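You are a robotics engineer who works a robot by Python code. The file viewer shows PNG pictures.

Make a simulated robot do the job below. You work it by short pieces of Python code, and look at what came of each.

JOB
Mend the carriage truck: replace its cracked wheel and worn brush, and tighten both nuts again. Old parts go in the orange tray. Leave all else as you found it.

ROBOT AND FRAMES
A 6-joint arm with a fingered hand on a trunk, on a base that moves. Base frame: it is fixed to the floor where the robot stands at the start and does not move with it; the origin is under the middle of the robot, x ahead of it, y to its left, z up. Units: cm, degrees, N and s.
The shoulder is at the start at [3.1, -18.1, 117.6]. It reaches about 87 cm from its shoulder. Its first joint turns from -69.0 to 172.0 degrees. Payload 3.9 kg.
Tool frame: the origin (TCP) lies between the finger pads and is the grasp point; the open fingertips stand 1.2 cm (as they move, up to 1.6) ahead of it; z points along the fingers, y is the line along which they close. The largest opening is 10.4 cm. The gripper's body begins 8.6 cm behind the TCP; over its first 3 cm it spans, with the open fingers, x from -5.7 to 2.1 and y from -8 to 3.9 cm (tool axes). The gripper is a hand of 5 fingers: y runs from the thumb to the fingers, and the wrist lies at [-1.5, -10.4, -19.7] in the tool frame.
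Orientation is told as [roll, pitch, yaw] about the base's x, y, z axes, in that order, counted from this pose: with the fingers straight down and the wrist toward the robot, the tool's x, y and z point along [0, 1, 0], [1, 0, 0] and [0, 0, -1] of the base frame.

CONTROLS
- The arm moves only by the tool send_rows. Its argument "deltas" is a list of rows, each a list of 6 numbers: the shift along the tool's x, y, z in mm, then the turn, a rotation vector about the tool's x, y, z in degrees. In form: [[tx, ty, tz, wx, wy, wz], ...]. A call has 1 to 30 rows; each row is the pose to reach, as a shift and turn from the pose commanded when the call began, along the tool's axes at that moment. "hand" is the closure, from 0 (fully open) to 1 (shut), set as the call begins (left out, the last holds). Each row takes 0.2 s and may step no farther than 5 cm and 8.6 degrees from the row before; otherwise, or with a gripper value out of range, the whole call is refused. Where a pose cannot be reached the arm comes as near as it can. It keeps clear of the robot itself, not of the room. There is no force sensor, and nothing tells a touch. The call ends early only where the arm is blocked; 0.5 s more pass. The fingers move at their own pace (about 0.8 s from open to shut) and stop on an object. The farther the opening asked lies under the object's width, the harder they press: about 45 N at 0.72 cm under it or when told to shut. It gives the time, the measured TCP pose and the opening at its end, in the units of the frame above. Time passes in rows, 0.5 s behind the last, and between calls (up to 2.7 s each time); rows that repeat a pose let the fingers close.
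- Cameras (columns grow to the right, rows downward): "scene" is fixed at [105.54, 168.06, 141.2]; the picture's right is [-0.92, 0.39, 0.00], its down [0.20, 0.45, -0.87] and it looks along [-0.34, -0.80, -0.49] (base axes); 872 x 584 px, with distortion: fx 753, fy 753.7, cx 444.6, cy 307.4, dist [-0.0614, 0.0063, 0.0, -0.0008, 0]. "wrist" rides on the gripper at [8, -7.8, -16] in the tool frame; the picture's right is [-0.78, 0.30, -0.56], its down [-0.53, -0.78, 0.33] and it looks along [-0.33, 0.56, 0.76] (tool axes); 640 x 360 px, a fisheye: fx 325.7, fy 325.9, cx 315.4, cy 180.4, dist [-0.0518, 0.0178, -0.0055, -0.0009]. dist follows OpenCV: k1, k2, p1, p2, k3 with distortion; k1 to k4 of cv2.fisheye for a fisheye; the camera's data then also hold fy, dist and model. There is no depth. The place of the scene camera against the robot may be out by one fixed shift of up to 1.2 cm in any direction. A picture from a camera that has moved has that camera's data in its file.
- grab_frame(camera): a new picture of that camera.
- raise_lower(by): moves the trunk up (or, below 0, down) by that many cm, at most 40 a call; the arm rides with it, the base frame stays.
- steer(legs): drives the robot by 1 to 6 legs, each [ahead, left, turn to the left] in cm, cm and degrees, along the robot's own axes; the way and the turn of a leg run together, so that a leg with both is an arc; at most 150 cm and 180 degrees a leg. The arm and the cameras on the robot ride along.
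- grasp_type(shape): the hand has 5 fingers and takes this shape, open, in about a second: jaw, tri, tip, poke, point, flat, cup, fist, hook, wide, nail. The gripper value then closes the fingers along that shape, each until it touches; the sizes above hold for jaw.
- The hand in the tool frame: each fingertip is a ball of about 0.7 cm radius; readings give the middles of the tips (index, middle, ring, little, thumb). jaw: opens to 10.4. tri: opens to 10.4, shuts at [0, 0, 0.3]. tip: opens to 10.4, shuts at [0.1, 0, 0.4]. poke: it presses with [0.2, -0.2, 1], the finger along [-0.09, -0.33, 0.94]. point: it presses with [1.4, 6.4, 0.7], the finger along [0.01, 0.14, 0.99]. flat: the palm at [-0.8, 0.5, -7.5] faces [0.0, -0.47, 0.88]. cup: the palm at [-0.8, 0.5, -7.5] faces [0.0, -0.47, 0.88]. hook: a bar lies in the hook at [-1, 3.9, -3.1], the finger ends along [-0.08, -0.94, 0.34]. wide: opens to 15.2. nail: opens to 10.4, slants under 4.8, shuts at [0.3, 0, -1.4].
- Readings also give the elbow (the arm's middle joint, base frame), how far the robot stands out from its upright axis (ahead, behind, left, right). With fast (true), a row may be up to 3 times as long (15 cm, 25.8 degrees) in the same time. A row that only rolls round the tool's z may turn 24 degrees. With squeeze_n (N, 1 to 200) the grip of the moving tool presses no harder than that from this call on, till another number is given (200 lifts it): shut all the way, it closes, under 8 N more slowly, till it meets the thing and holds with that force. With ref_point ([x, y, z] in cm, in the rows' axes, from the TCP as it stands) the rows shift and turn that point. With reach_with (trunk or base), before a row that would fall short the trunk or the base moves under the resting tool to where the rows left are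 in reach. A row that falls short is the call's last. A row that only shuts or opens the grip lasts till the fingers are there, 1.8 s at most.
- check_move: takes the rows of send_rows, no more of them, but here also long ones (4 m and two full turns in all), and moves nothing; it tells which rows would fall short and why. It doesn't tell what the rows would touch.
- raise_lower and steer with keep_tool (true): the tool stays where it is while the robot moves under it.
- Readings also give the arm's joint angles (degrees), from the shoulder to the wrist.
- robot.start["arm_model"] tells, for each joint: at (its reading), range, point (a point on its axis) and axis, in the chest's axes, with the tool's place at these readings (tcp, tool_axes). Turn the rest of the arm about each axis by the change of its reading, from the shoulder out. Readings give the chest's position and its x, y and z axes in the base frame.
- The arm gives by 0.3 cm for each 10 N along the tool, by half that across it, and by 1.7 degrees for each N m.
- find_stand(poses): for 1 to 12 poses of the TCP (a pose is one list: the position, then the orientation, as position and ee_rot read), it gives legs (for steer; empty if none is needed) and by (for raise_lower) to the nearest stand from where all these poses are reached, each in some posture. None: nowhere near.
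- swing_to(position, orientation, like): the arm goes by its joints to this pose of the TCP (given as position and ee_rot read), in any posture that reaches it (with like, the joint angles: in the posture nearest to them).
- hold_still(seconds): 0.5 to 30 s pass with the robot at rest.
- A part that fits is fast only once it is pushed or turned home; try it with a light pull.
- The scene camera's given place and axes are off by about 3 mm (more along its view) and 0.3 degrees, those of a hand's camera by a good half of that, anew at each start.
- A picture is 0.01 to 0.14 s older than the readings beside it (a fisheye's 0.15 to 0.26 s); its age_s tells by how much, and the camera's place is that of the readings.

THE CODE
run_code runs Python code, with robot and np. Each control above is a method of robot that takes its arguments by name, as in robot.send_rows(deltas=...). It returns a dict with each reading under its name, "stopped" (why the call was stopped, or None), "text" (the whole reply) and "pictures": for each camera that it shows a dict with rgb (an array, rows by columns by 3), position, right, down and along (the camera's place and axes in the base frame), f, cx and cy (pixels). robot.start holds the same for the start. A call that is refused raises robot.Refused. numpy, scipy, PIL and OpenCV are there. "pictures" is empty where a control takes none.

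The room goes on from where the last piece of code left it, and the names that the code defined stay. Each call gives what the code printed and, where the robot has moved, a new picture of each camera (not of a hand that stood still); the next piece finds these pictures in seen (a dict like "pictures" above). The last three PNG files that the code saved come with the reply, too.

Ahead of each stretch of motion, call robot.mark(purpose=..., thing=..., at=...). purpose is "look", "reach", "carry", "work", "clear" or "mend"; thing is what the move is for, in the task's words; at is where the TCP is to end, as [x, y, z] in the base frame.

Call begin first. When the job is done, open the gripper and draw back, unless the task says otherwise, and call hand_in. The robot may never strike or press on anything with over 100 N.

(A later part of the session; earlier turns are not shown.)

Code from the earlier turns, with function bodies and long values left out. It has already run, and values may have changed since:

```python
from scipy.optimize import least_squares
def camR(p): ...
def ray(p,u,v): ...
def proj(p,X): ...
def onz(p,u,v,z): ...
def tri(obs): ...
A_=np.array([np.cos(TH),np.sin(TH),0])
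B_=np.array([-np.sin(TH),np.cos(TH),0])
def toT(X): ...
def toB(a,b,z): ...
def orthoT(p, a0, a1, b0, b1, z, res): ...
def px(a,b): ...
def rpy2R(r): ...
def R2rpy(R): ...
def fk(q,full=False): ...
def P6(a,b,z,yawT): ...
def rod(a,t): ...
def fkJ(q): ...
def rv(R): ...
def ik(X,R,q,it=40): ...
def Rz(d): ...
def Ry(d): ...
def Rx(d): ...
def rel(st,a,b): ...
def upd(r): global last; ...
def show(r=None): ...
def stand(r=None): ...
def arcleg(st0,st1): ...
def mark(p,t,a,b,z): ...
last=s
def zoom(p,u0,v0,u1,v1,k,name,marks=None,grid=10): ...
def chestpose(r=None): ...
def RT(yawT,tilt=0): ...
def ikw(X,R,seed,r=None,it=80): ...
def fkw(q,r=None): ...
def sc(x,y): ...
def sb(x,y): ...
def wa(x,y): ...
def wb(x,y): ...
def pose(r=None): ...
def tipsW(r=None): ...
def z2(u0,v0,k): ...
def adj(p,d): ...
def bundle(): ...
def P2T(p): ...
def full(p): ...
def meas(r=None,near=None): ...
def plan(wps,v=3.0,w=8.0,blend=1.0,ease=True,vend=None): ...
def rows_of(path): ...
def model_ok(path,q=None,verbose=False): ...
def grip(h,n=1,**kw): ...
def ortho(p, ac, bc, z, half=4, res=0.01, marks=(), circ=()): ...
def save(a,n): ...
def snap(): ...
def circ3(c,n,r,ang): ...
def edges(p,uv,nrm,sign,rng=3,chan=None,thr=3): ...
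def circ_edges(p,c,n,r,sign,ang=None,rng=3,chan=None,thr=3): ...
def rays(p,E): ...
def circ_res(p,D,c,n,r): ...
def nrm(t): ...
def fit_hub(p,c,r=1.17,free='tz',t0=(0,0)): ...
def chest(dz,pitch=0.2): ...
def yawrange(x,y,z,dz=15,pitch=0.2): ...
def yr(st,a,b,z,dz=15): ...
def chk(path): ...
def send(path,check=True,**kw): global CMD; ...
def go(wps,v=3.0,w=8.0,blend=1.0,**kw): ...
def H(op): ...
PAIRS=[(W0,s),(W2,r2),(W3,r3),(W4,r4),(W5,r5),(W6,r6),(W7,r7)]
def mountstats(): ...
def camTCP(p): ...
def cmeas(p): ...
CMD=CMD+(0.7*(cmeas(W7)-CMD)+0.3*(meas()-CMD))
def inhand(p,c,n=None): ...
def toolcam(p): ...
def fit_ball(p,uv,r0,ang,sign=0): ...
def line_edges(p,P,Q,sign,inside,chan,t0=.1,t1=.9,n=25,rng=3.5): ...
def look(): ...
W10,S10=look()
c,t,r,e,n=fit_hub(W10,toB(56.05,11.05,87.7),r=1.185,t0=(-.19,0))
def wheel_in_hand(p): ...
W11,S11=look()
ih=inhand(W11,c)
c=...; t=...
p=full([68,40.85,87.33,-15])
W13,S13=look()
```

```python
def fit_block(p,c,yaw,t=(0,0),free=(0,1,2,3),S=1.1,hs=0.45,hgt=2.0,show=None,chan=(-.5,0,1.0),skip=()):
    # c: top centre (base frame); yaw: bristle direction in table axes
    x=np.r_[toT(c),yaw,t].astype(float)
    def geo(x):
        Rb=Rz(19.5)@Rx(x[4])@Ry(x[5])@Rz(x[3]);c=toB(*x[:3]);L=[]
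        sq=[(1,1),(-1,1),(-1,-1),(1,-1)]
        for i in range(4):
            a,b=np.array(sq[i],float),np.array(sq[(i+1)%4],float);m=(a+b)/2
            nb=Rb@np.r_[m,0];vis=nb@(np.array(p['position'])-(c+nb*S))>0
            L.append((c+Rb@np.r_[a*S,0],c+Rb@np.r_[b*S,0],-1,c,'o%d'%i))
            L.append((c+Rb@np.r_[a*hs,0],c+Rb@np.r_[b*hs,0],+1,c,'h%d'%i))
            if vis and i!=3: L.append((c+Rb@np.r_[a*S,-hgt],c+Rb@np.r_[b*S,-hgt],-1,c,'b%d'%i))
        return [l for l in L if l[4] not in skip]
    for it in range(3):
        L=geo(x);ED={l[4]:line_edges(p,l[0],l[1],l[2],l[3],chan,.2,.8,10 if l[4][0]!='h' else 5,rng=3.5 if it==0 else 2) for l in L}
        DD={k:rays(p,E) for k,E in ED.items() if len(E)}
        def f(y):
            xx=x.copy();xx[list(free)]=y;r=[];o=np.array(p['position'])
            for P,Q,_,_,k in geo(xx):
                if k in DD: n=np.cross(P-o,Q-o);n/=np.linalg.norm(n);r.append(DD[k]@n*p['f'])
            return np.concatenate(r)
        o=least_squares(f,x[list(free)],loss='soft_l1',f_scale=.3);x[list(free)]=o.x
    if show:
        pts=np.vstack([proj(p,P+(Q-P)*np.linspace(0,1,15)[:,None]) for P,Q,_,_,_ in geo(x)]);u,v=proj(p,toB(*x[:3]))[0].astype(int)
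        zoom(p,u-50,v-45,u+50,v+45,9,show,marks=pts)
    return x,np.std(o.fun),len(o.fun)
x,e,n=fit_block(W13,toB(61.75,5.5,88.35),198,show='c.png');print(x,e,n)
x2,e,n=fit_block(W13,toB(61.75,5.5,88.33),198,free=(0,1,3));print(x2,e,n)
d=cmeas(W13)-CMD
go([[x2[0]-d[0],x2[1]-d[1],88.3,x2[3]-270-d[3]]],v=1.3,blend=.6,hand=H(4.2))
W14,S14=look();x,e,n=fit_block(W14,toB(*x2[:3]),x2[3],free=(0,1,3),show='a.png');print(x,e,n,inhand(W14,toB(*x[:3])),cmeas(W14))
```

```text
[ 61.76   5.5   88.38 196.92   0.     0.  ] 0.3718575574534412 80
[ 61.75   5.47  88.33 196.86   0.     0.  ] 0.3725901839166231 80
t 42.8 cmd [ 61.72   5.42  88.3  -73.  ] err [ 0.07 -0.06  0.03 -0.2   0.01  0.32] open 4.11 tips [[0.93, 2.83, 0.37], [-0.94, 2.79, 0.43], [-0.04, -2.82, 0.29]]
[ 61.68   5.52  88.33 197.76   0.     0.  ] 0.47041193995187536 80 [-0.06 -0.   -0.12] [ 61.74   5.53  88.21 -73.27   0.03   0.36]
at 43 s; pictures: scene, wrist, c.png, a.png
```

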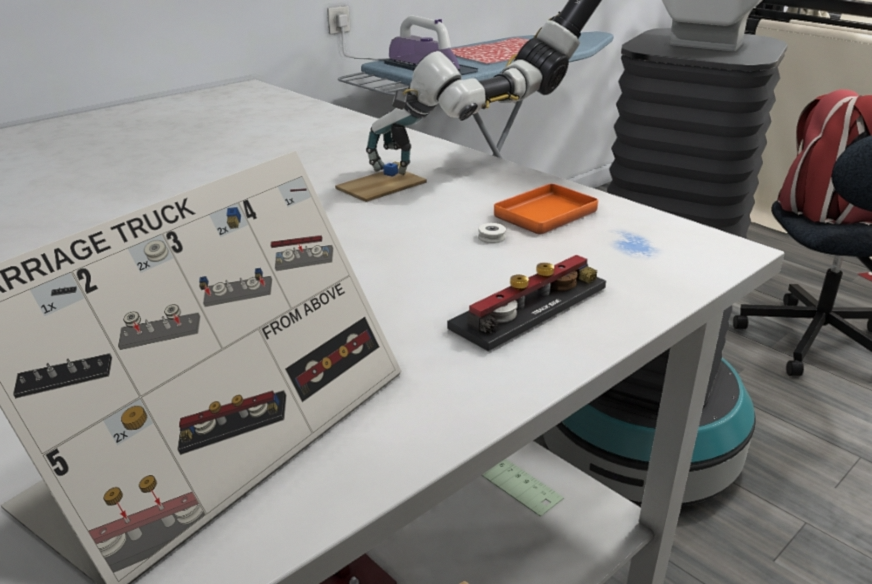

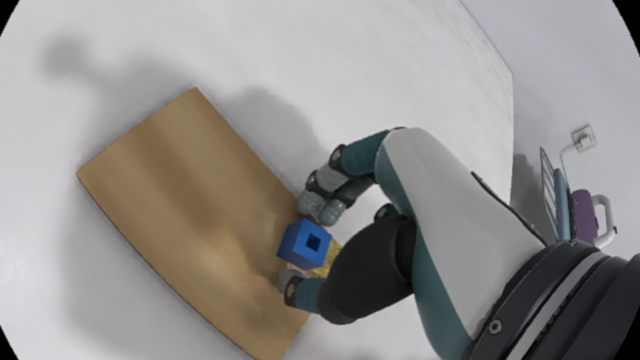

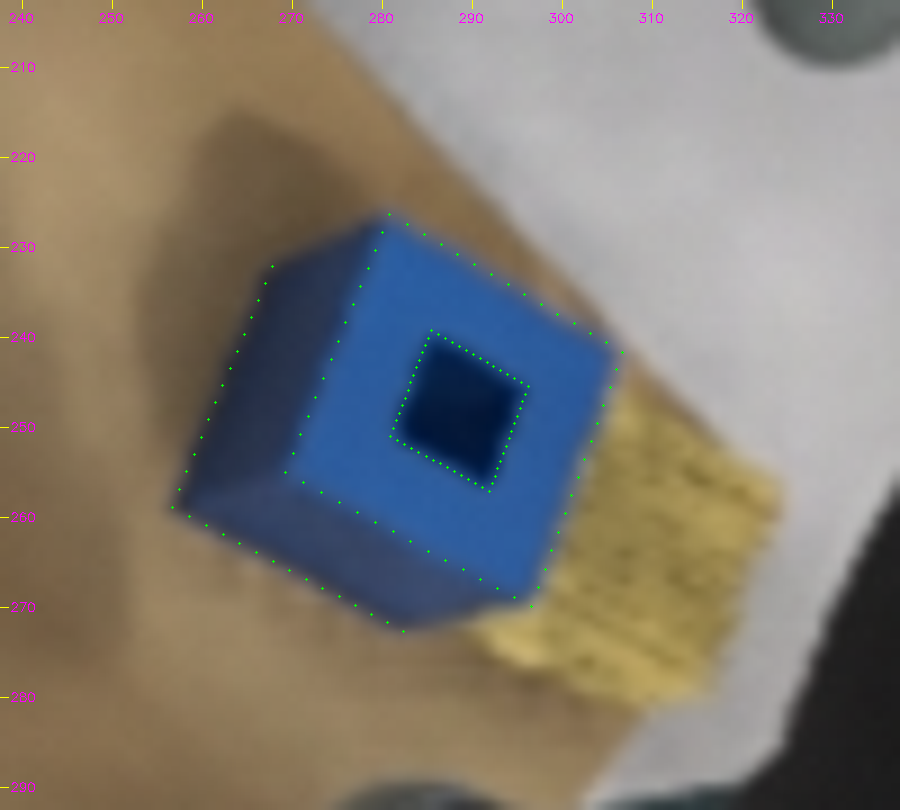

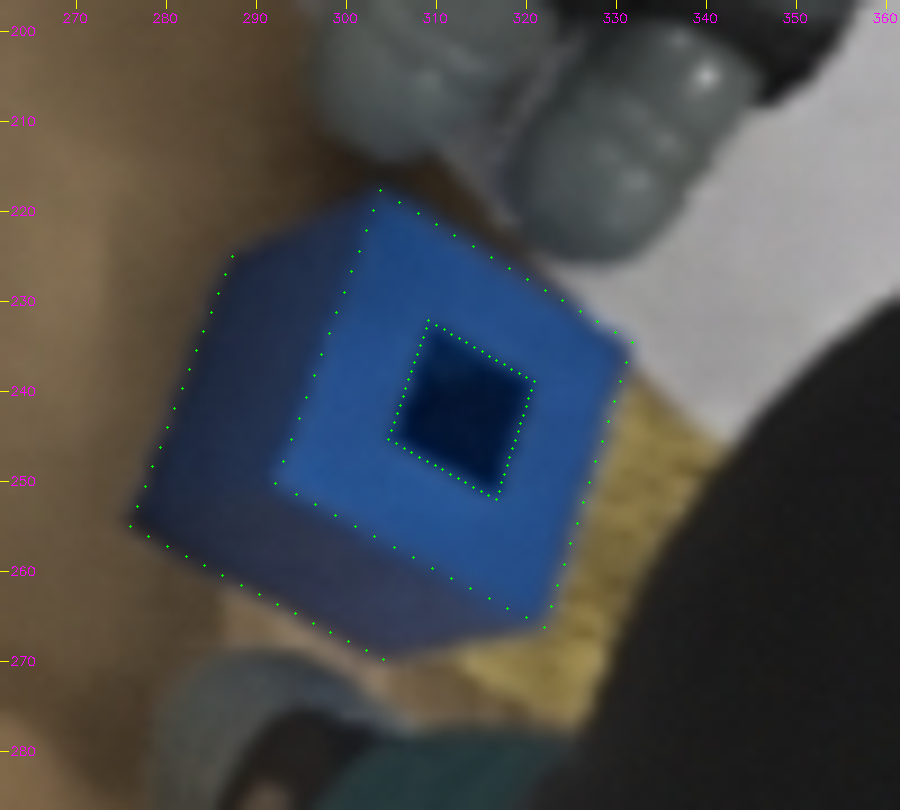

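```python
grip(H(1.75),squeeze_n=14)
def block_in_hand(p,brist=-1,show=None,skip=(),zt=-.1):
    X,R=camTCP(p);m=cmeas(p)
    x,e,n=fit_block(p,X+R@np.array([0,0,zt]),m[3]+90*brist,t=m[4:],free=(0,1,2,3,4,5),hs=.43,show=show,skip=skip)
    print('block',x,round(e,2),n,'in hand',inhand(p,toB(*x[:3])),'yaw rel',round((x[3]-m[3]+180)%360-180,1));return x
mark('carry','new brush',64,52,87.5)
go([CMD+[0,0,1.5,0,0,0]],v=1.0,blend=.5)
W15,S15=look();x=block_in_hand(W15,show='a.png')
```

```text
t 44.2 cmd [ 61.72   5.42  88.3  -73.  ] err [ 0.08 -0.05  0.06 -0.2   0.01  0.32] open 1.86 tips [[0.82, 1.68, 0.42], [-0.96, 1.61, 0.43], [0.12, -1.59, 0.22]]
t 45.3 cmd [ 61.72   5.42  89.8  -73.  ] err [ 0.03 -0.01 -0.1  -0.2   0.01  0.32] open 1.93 tips [[0.92, 1.57, 0.35], [-0.92, 1.5, 0.36], [-0.04, -1.79, 0.18]]
block [  61.62    5.56   90.03 -164.72    1.08   -1.47] 0.42 73 in hand [ 0.03 -0.06 -0.25] yaw rel -91.4
at 45 s; pictures: scene, wrist, a.png
```

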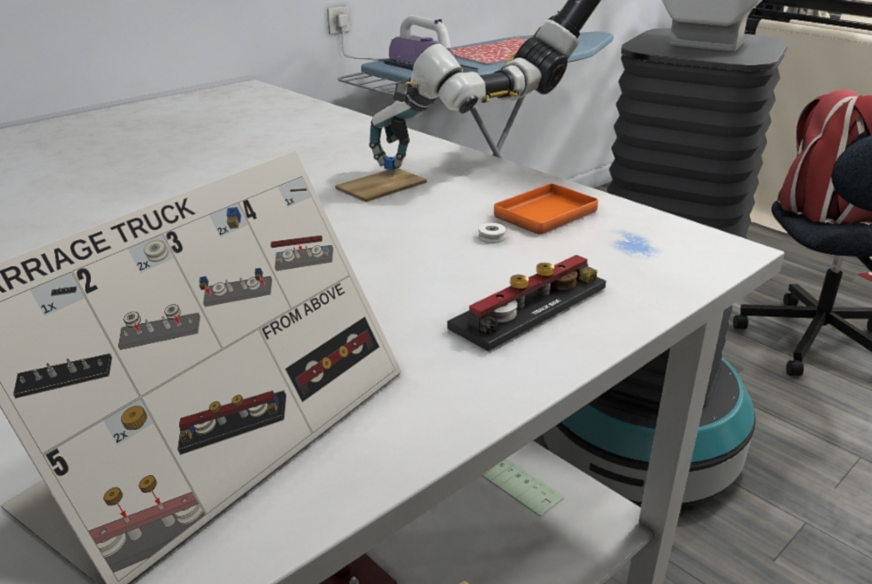

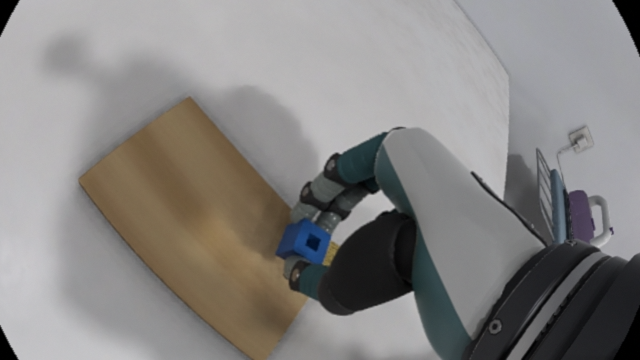

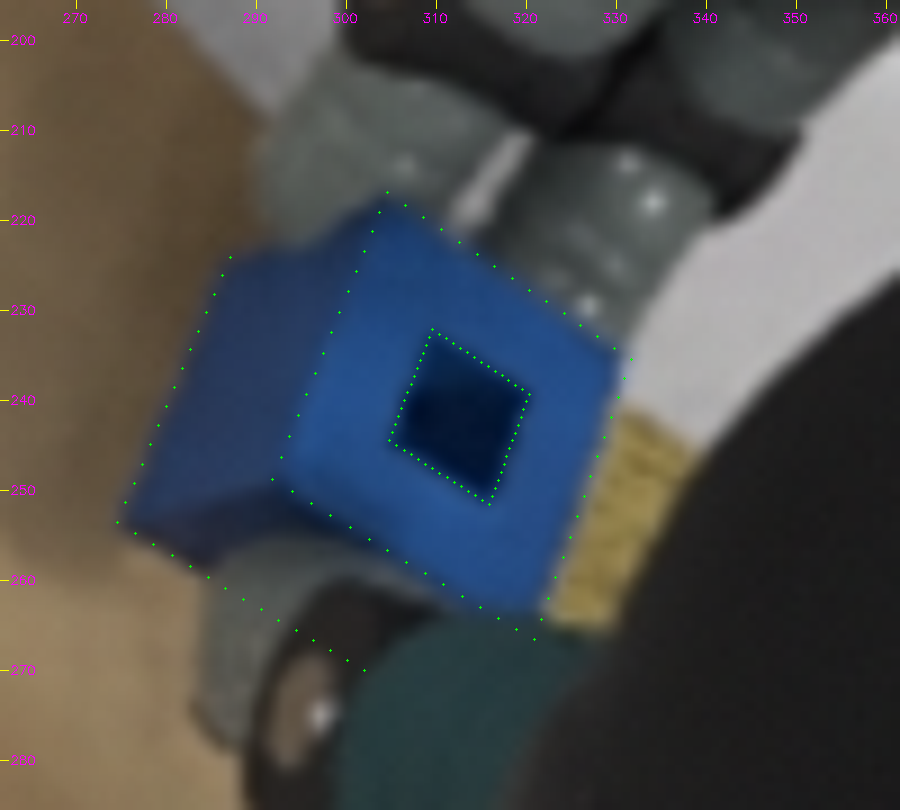

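```python
wp=[[62,7,93,-68],[64,32,93,30],[64,51.5,92,80],[64,51.5,88.1,80]]
path=plan(wp,v=[2,4,3.5,1.6],blend=1.2);print(len(path),model_ok(path,verbose=True))
send(path)
W16,S16=look();x=block_in_hand(W16,show='a.png');print(cmeas(W16)-CMD)
u,v=proj(S16,pose()[0])[0].astype(int)
zoom(S16,u-60,v-60,u+60,v+40,8,'b.png',marks=proj(S16,tipsW()))
```

```text
end q [ 49.  -4.   0.  43.  29. -72. -62.] min margin 6.5 lowest elbow 103.1
26 True
t 51.1 cmd [64.  51.5 88.1 80. ] err [-0.12  0.07 -0.15 -0.2   0.04  0.2 ] open 1.74 tips [[0.8, 1.6, 0.41], [-0.92, 1.5, 0.36], [0.15, -1.68, 0.26]]
block [ 64.32  51.54  87.89 -13.44  -1.42  -0.03] 0.18 60 in hand [-0.08  0.03 -0.03] yaw rel -93.2
[ 0.24  0.02 -0.24 -0.19  0.    0.25]
at 51 s; pictures: scene, wrist, a.png, b.png
```

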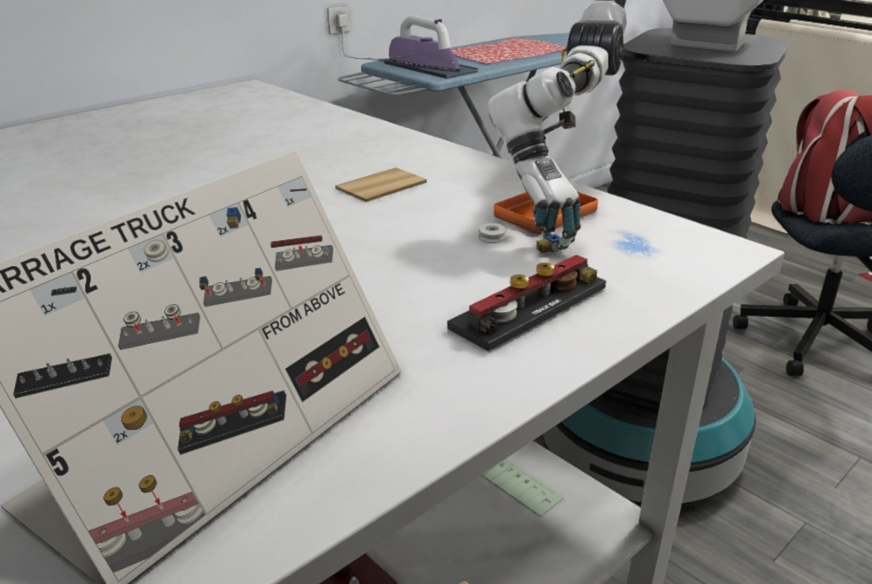

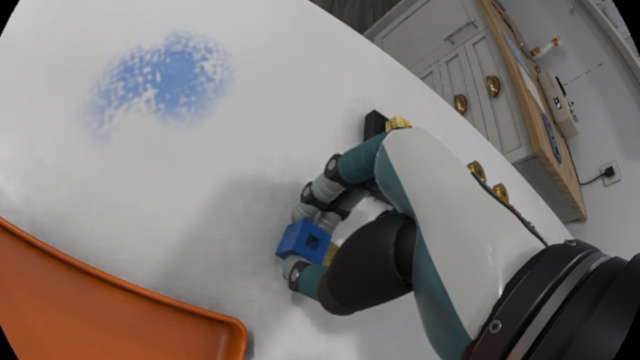

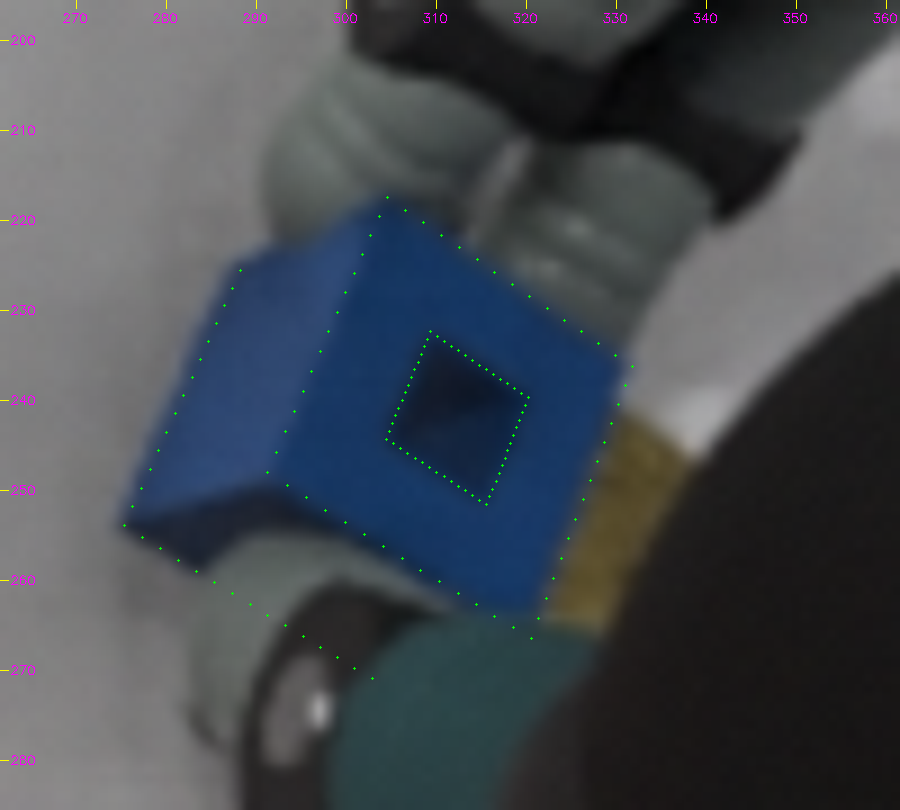

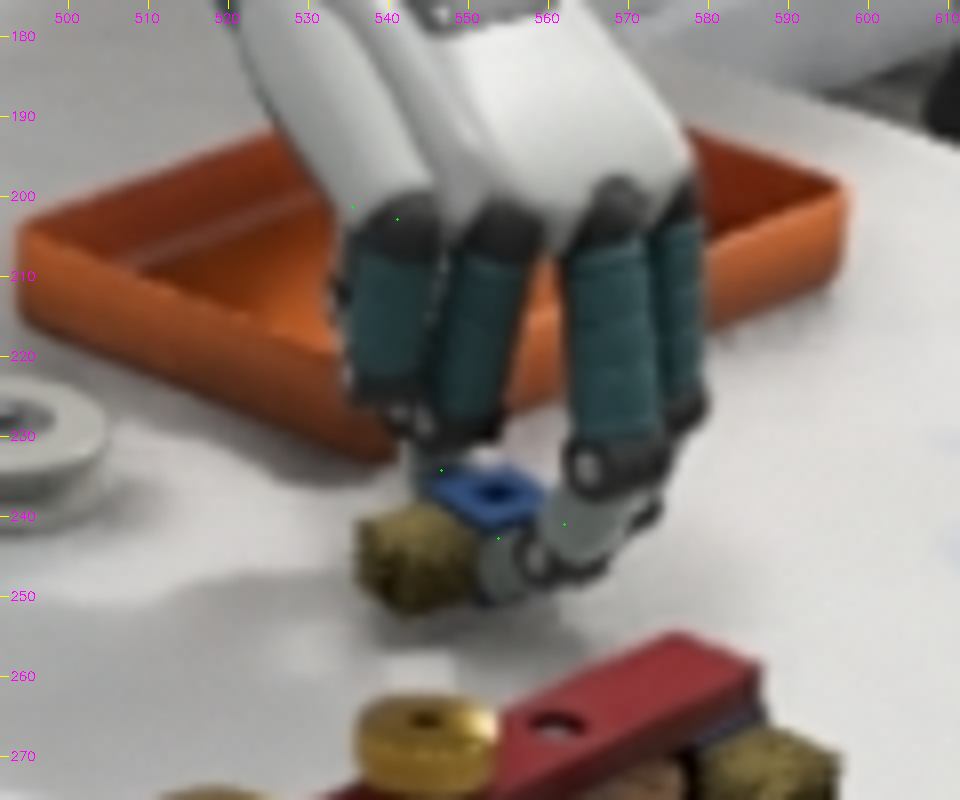

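```python
p=full([64,51.5,87.66,80]); send([(CMD+p)/2,p])
mark('clear','new brush',55,40,102)
grip(H(4.2))
for uv in [(363,36),(372,26),(392,8),(400,1)]: print(toT(onz(W16,*uv,0)))
zoom(W16,300,0,640,240,4,'a.png',grid=20)
# pose for driving: the one from which the first nut is approached at the front stand
F=np.array([58,112,-33.])
def atstand(st,pT,stn):
    x,y=rel(st,pT[0],pT[1]);h=np.radians(stn[2]);return [stn[0]+x*np.cos(h)-y*np.sin(h),stn[1]+x*np.sin(h)+y*np.cos(h),pT[2],pT[3]-st[2]+stn[2]]
pd=atstand(F,[78,66,102,-45],stand());print(pd)
wp=[[64,51.5,93,80],pd]
path=plan(wp,v=[2,4],blend=1.2);print(len(path),model_ok(path,verbose=True))
```

```text
t 52.2 cmd [64.   51.5  87.66 80.  ] err [ 0.02  0.06  0.04 -0.2   0.04  0.2 ] open 1.81 tips [[0.88, 1.61, 0.38], [-0.94, 1.62, 0.34], [0.17, -1.87, 0.3]]
t 53.5 cmd [64.   51.5  87.66 80.  ] err [-0.07  0.04 -0.15 -0.2   0.04  0.2 ] open 4.13 tips [[0.81, 2.82, 0.43], [-0.93, 2.87, 0.38], [0.06, -2.92, 0.31]]
[129.   233.58   0.  ]
[136.38 255.23   0.  ]
[158.5  312.87   0.  ]
[170.49 344.01   0.  ]
[np.float64(50.853418900187066), np.float64(27.21953558897384), 102, np.float64(7.600000000000001)]
end q [   7.   11.    0.  130.    3. -101.   16.] min margin 6.8 lowest elbow 101.0
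15 True
at 54 s; pictures: scene, wrist, a.png
```

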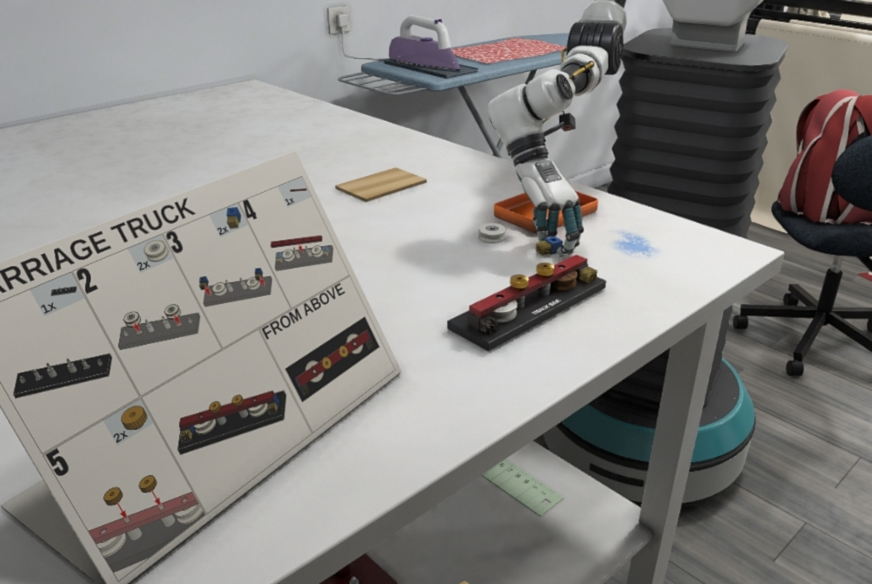

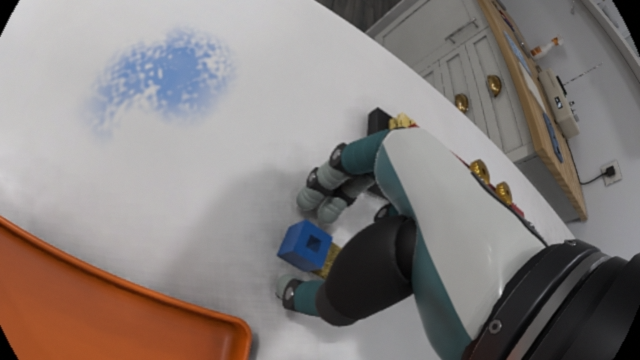

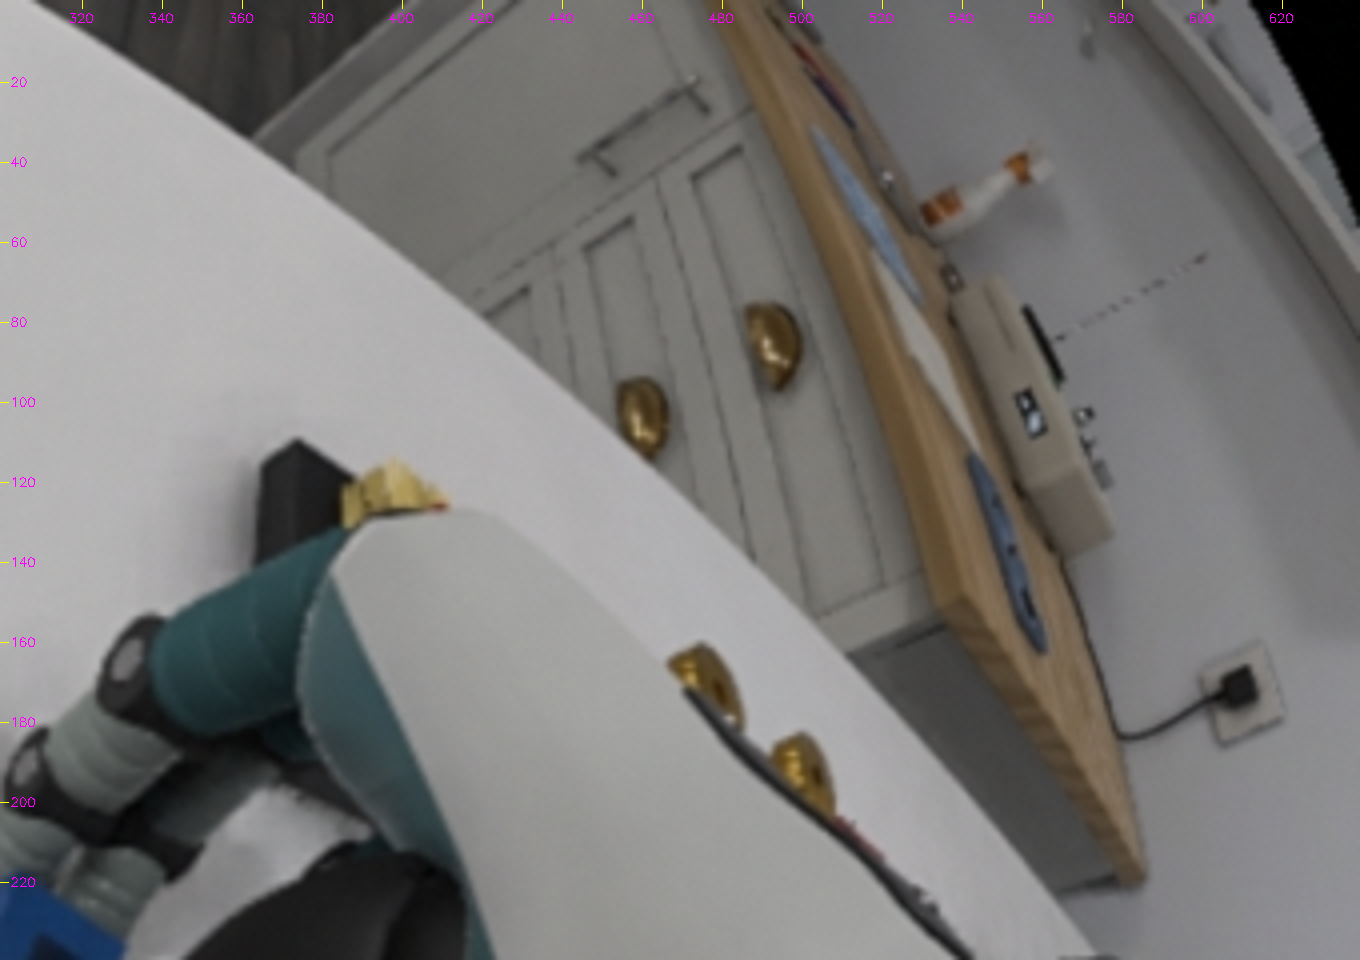

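```python
print(toT(onz(W16,537,150,88)),toT(onz(W16,480,0,88)),toT(onz(W16,585,220,88)))
send(path)
def after_steer():
    global CMD
    w,sn=look();CMD=0.5*(meas()+cmeas(w));print('stand',stand(),'CMD',CMD);return w,sn
mark('reach','nuts',78.8,62.4,100)
upd(robot.steer(legs=[arcleg(stand(),[0,95,19.6])]))
W17,S17=after_steer()
```

```text
[119.56  88.9   88.  ] [121.11 162.59  88.  ] [181.89  91.48  88.  ]
t 57.5 cmd [ 50.85  27.22 102.     7.6 ] err [-0.18  0.01 -0.08  0.1  -0.    0.  ] open 4.09 tips [[0.81, 2.82, 0.43], [-0.93, 2.87, 0.38], [0.06, -2.92, 0.31]]
stand [-0.31 95.84 19.7 ] CMD [ 48.54  83.7  101.95   7.83   0.05   0.05]
at 61 s; pictures: scene, wrist
```

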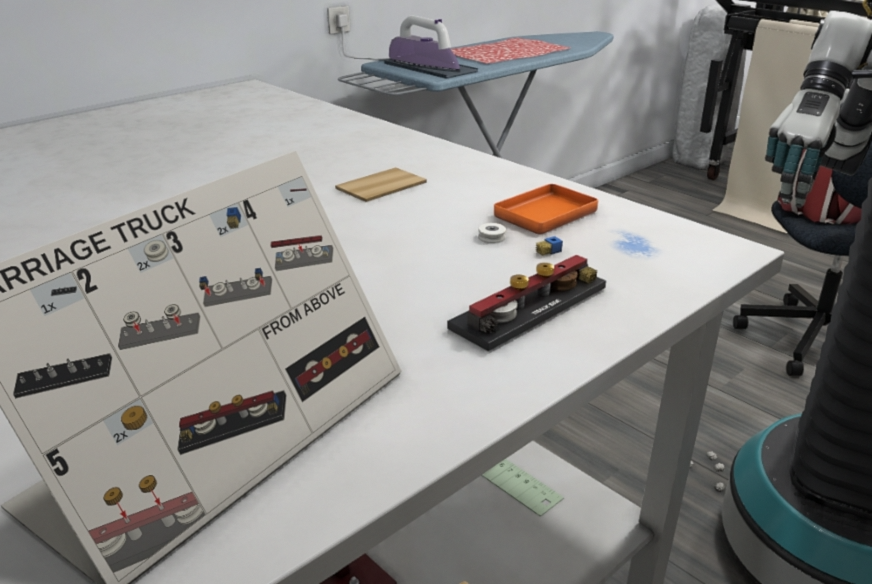

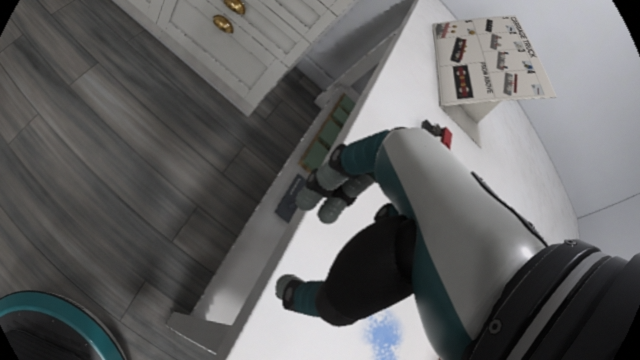

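```python
print(toT(onz(W17,250,115,0)),toT(onz(W17,168,322,0)))
F=np.array([59,112,-34.])
l1=arcleg(stand(),[40,114,-34]);l2=arcleg([40,114,-34],F);print(l1,l2)
upd(robot.steer(legs=[l1,l2]));CMD[3]=-46
W18,S18=after_steer();print(last['text'])
```

```text
[135.52  94.9    0.  ] [41.87 72.36  0.  ]
[39.1, 23.9, -53.7] [16.9, 9.0, 0.0]
stand [ 60.19 110.17 -35.7 ] CMD [ 77.85  63.62 101.83 -47.5    0.04   0.1 ]
time_s: 66.2
position: [52.13, 85.93, 101.85]
ee_rot: [0.0, 0.1, -28.0]
opening: 4.09
shape: tri
fingertips: [[0.81, 2.82, 0.43], [-0.93, 2.87, 0.38], [-2.55, -0.78, -5.58], [-3.62, -0.81, -6.18], [0.06, -2.92, 0.31]]
joint angles: [8.0, 9.2, 0.0, 129.3, 0.9, -101.1, 13.9]
elbow: [21.43, 99.32, 100.75]
trunk travel left (down, up): [-43.0, 2.7]
robot x, y, heading: [19.96, 123.94, -16.2]
stands out: [48.1, 30.6, 29.1, 34.3]
chest position: [16.96, 124.76, 132.79]
chest axes: [[0.9605, -0.2782, -0.0035], [0.2782, 0.9605, 0.0018], [0.0029, -0.0027, 1.0]]
at 66 s; pictures: scene, wrist
```

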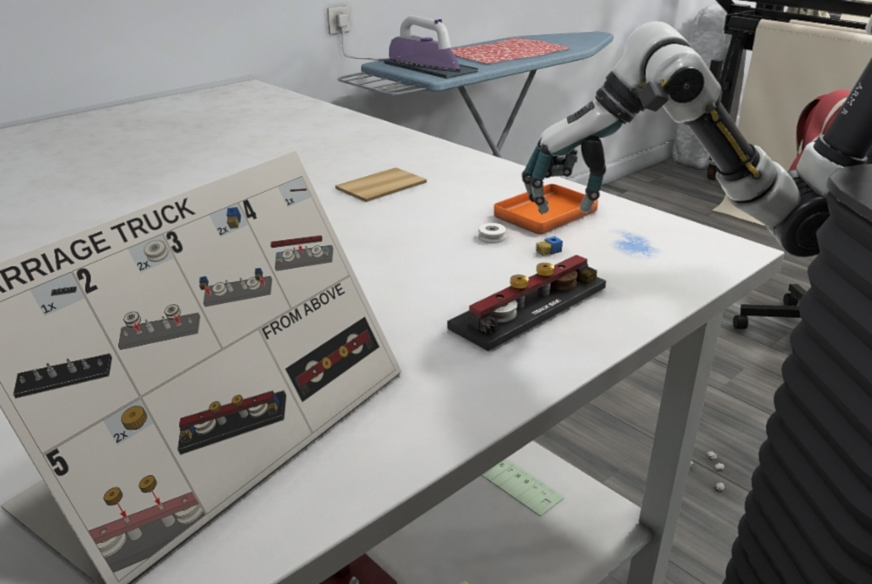

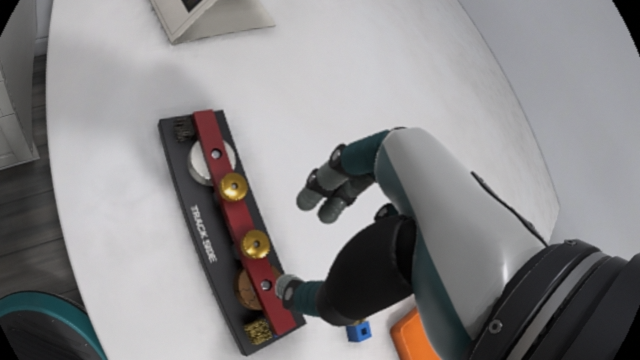

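```python
stF=stand()
for k,p in {'nA':(84.5,62.5,91.5),'nB':(78.8,62.5,91.5),'br':(92.3,62.5,89),'wh':(75,62.5,88.5),'tray':(54,41,88),'stw':(68,41,87.5),'stb':(64,51.5,87.5),'front':(82,71,87),'back':(82,53,87)}.items(): print(k,yr(stF,*p),yr(stF,p[0],p[1],p[2]+4))
zoom(W18,140,95,330,360,5,'a.png')
save(ortho(W18,81.7,62.4,91.4,6,0.012),'b.png')
o=ortho(W18,81.7,62.4,90.0,14,0.02);save(o[400:1050],'c.png')
```

```text
nA (-86, 64) (-81, 54)
nB (-146, 64) (-136, 59)
br (-61, 79) (-56, 89)
wh (-151, 69) (-141, 64)
tray (-206, 24) (-191, -86)
stw (-171, 19) (-181, 29)
stb (-161, 74) (-146, 69)
front (-36, 69) (-36, 59)
back (-176, 59) (-191, 74)
at 66 s; pictures: a.png, b.png, c.png
```

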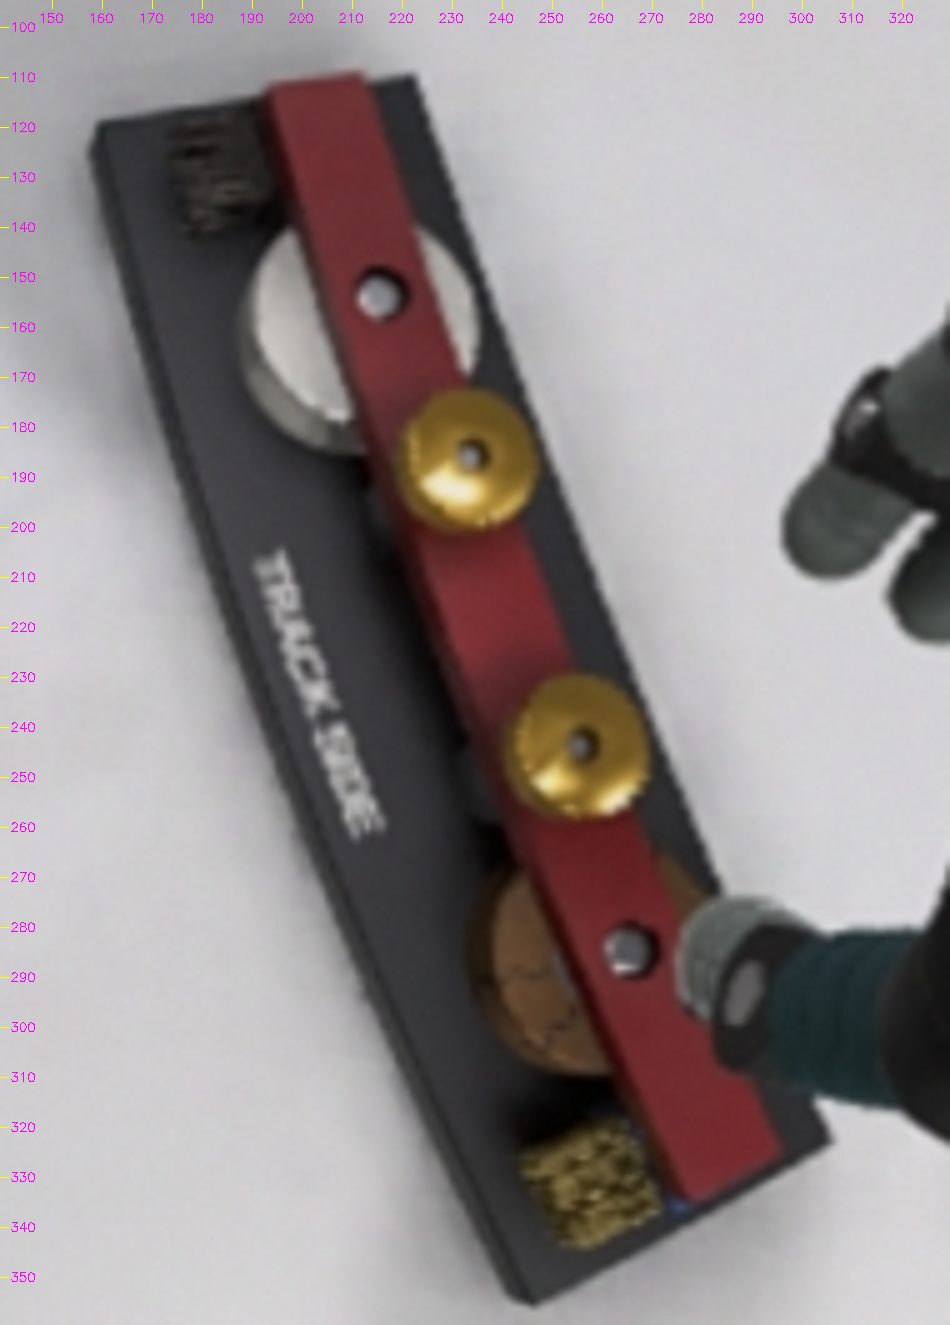

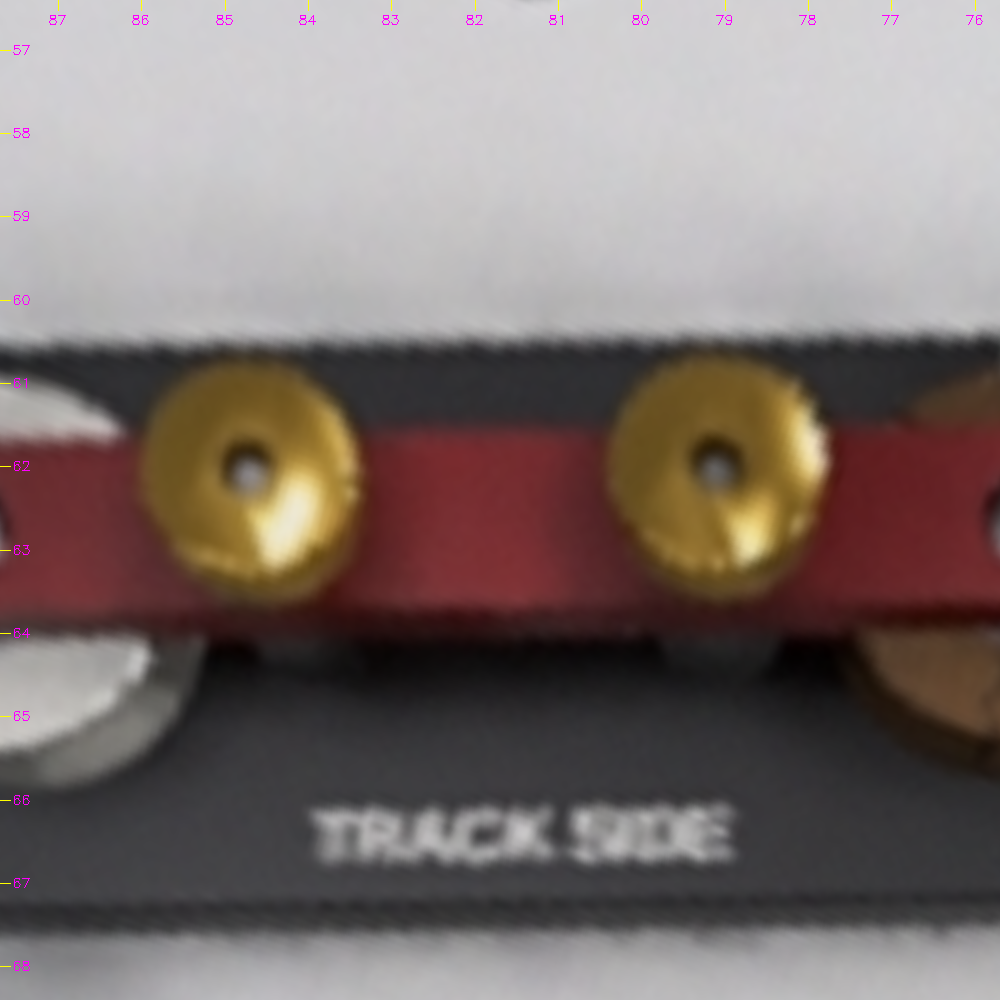

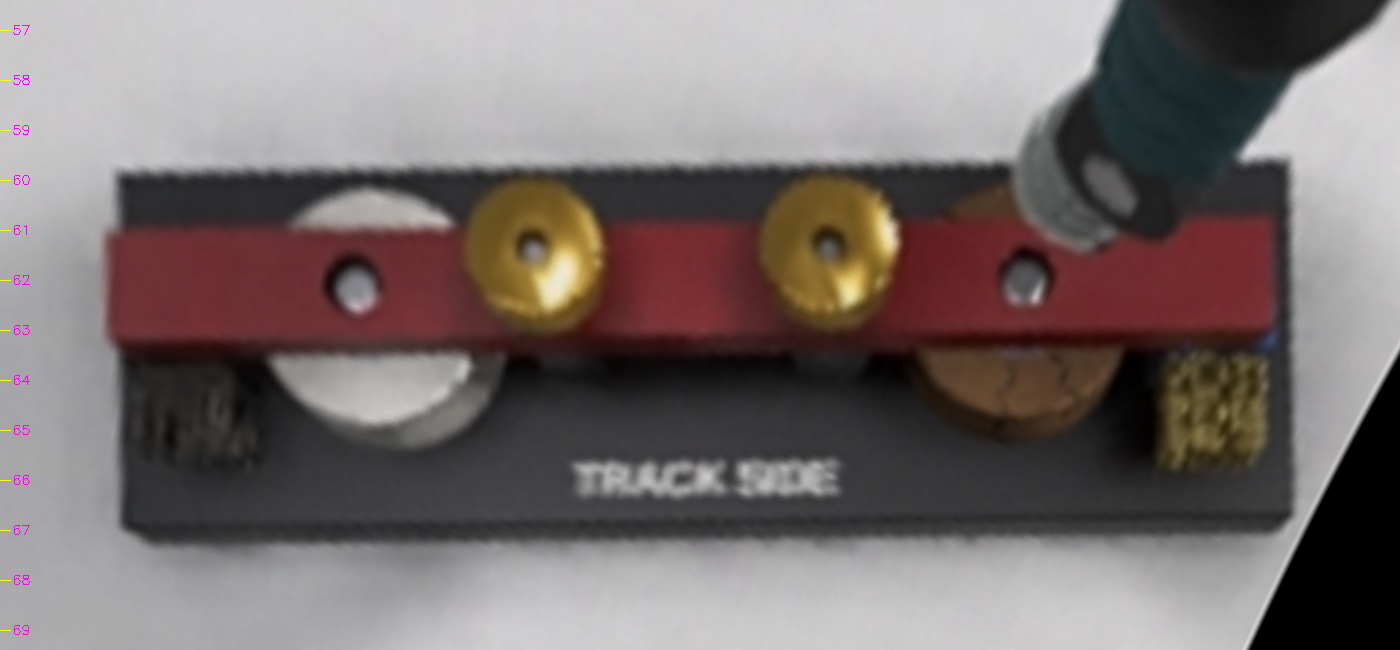

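```python
def rangecheck(a,b,z,ys):
    path=[full([a,b,z,-45])]+[full([a,b,z,y]) for y in ys]
    o=robot.check_move(deltas=rows_of(path));t=o['text'].split('\n')
    print(a,b,z,[l[:260] for l in t if 'fingertips' not in l])
for a in (79.1,84.7):
    ys=list(range(-55,-176,-5));print(ys)
    rangecheck(a,62,92,ys)
    ys=list(range(-35,20,10))+list(range(20,90,5));print(ys)
    rangecheck(a,62,92,ys)
```

```text
[-55, -60, -65, -70, -75, -80, -85, -90, -95, -100, -105, -110, -115, -120, -125, -130, -135, -140, -145, -150, -155, -160, -165, -170, -175]
79.1 62 92 ["would fall short: row 9, 10, 11, 12, 13, 14, 15, 16, 17, 18, 19, 20, 21, 22, 23, 24, 25, 26 (row 9: the arm would meet the robot's body; short by 0.0 cm and 7.0 degrees; no clear posture reaches the last pose from here; it does with the base 7.1 cm ahead and 7"]
[-35, -25, -15, -5, 5, 15, 20, 25, 30, 35, 40, 45, 50, 55, 60, 65, 70, 75, 80, 85]
79.1 62 92 ['would fall short: row 18, 19, 20, 21 (row 18: joint 5 at its end (1 is at the shoulder); short by 0.2 cm and 3.0 degrees; the last pose is in reach with the trunk moved by -10.0 cm; with reach_with the robot looks for a place from which the rows are in reach)']
[-55, -60, -65, -70, -75, -80, -85, -90, -95, -100, -105, -110, -115, -120, -125, -130, -135, -140, -145, -150, -155, -160, -165, -170, -175]
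84.7 62 92 ["would fall short: row 9, 10, 11, 12, 13, 14, 15, 16, 17, 18, 19, 20, 21, 22, 23, 24, 25, 26 (row 9: the arm would meet the robot's body; short by 0.0 cm and 7.0 degrees; no clear posture reaches the last pose from here; it does with the base 14.1 cm ahead and "]
[-35, -25, -15, -5, 5, 15, 20, 25, 30, 35, 40, 45, 50, 55, 60, 65, 70, 75, 80, 85]
84.7 62 92 ['would fall short: row 18, 19, 20, 21 (row 18: joint 5 at its end (1 is at the shoulder); short by 0.2 cm and 3.0 degrees; another posture of the arm reaches the last pose; with reach_with the robot looks for a place from which the rows are in reach)']
at 66 s; pictures: scene, wrist
```

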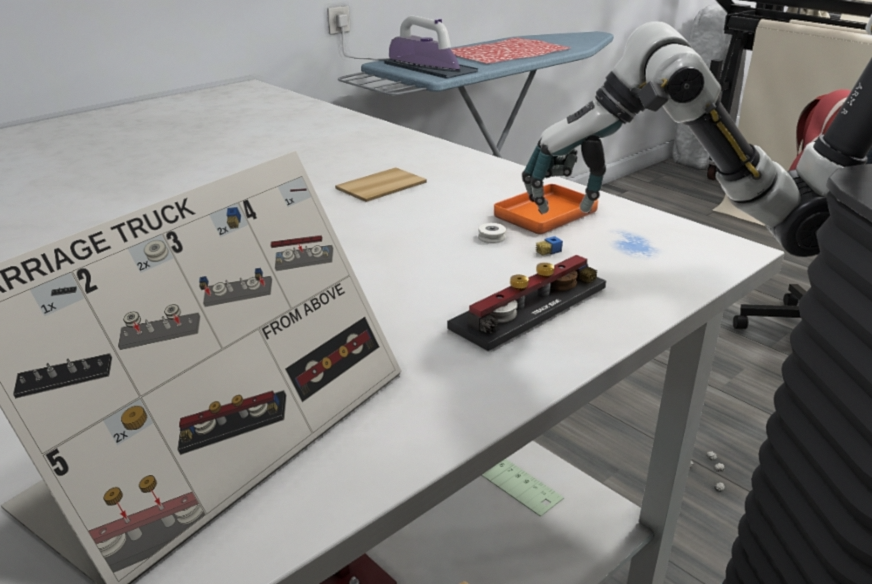

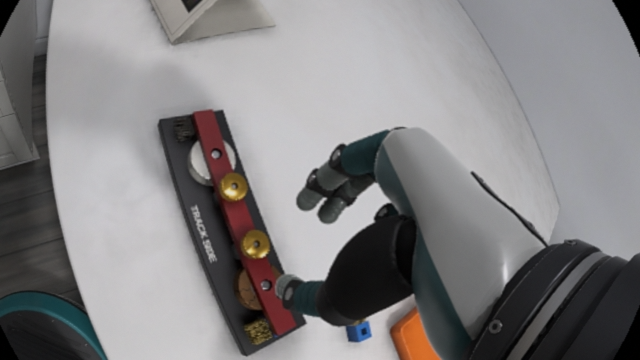

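```python
import re
def truerange(a,b,z,y0):
    out=[]
    for sg in (-1,1):
        ys=[y0+sg*6*i for i in range(0,29)]
        o=robot.check_move(deltas=rows_of([full([a,b,z,y]) for y in ys]))
        m=re.search(r'would fall short: row (\d+)',o['text'])
        out.append(ys[-1] if not m else (ys[int(m.group(1))-2] if int(m.group(1))>1 else None))
    return out
print(rel(stF,79.1,62),rel(stF,84.7,62))
for x in (42,46,50,54,58):
    row=[]
    for y in (-22,-27,-32,-37,-42):
        h=np.radians(stF[2]);a=stF[0]+x*np.cos(h)-y*np.sin(h);b=stF[1]+x*np.sin(h)+y*np.cos(h)
        r=truerange(a,b,91.8,-36);row.append((y,[None if v is None else v+36 for v in r]))
    print(x,row)
```

```text
(np.float64(43.46694758945287), np.float64(-28.080173393782463)) (np.float64(48.014615340046994), np.float64(-24.8123426101882))
42 [(-22, [None, None]), (-27, [-24, 102]), (-32, [-114, 102]), (-37, [-114, 102]), (-42, [-120, 102])]
46 [(-22, [-6, 102]), (-27, [-114, 102]), (-32, [-120, 102]), (-37, [-120, 102]), (-42, [-132, 120])]
50 [(-22, [-24, 108]), (-27, [-126, 108]), (-32, [-132, 132]), (-37, [-162, 108]), (-42, [-150, 90])]
54 [(-22, [-42, 120]), (-27, [-138, 108]), (-32, [-138, 96]), (-37, [-132, 84]), (-42, [-126, 66])]
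58 [(-22, [-114, 96]), (-27, [-114, 84]), (-32, [-114, 78]), (-37, [-114, 66]), (-42, [-108, 48])]
at 66 s; pictures: scene, wrist
```

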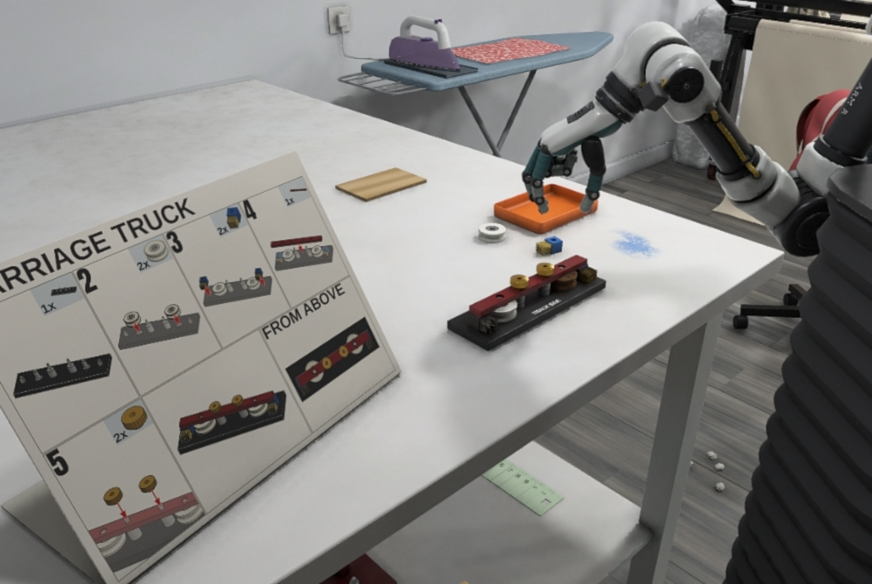

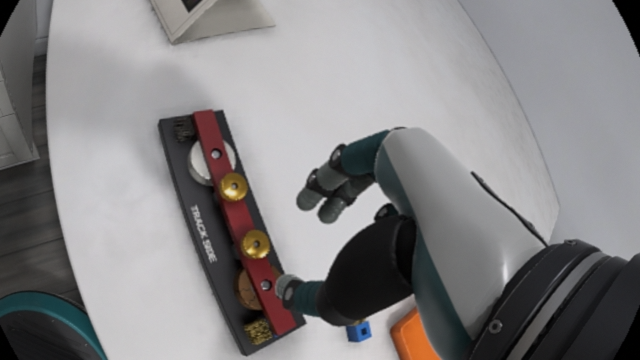

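```python
mark('reach','nuts',79.1,62,100)
upd(robot.steer(legs=[[-1.3,4.2,0]]))
W19,S19=after_steer();stF=stand()
print(rel(stF,79.1,62),rel(stF,84.7,62))
for k,p in {'nA':(84.7,62,91.8,-36),'nB':(79.1,62,91.8,-36),'br':(92.5,62.2,89,-20),'wh':(75,62,88.5,-36),'tray':(54,41,88,-100),'stw':(68,41,87.5,-80),'stb':(64,51.5,87.5,-90),'back':(82,53,87,-80)}.items(): print(k,truerange(*p),truerange(p[0],p[1],p[2]+4,p[3]))
zoom(W19,170,95,350,360,5,'a.png')
```

```text
stand [ 61.61 115.01 -35.9 ] CMD [ 79.04  67.87 101.98 -47.65   0.    -0.07]
(np.float64(45.256309726289395), np.float64(-32.684161181404136)) (np.float64(49.79254291278586), np.float64(-29.400475983683712))
nA [-162, 72] [-150, 60]
nB [-150, 66] [-144, 60]
br [-158, 64] [-164, 70]
wh [-156, 72] [-144, 66]
tray [-184, -4] [-190, 8]
stw [-158, -2] [-164, 4]
stb [-186, 72] [-162, 66]
back [-164, 40] [-176, 52]
at 68 s; pictures: scene, wrist, a.png
```

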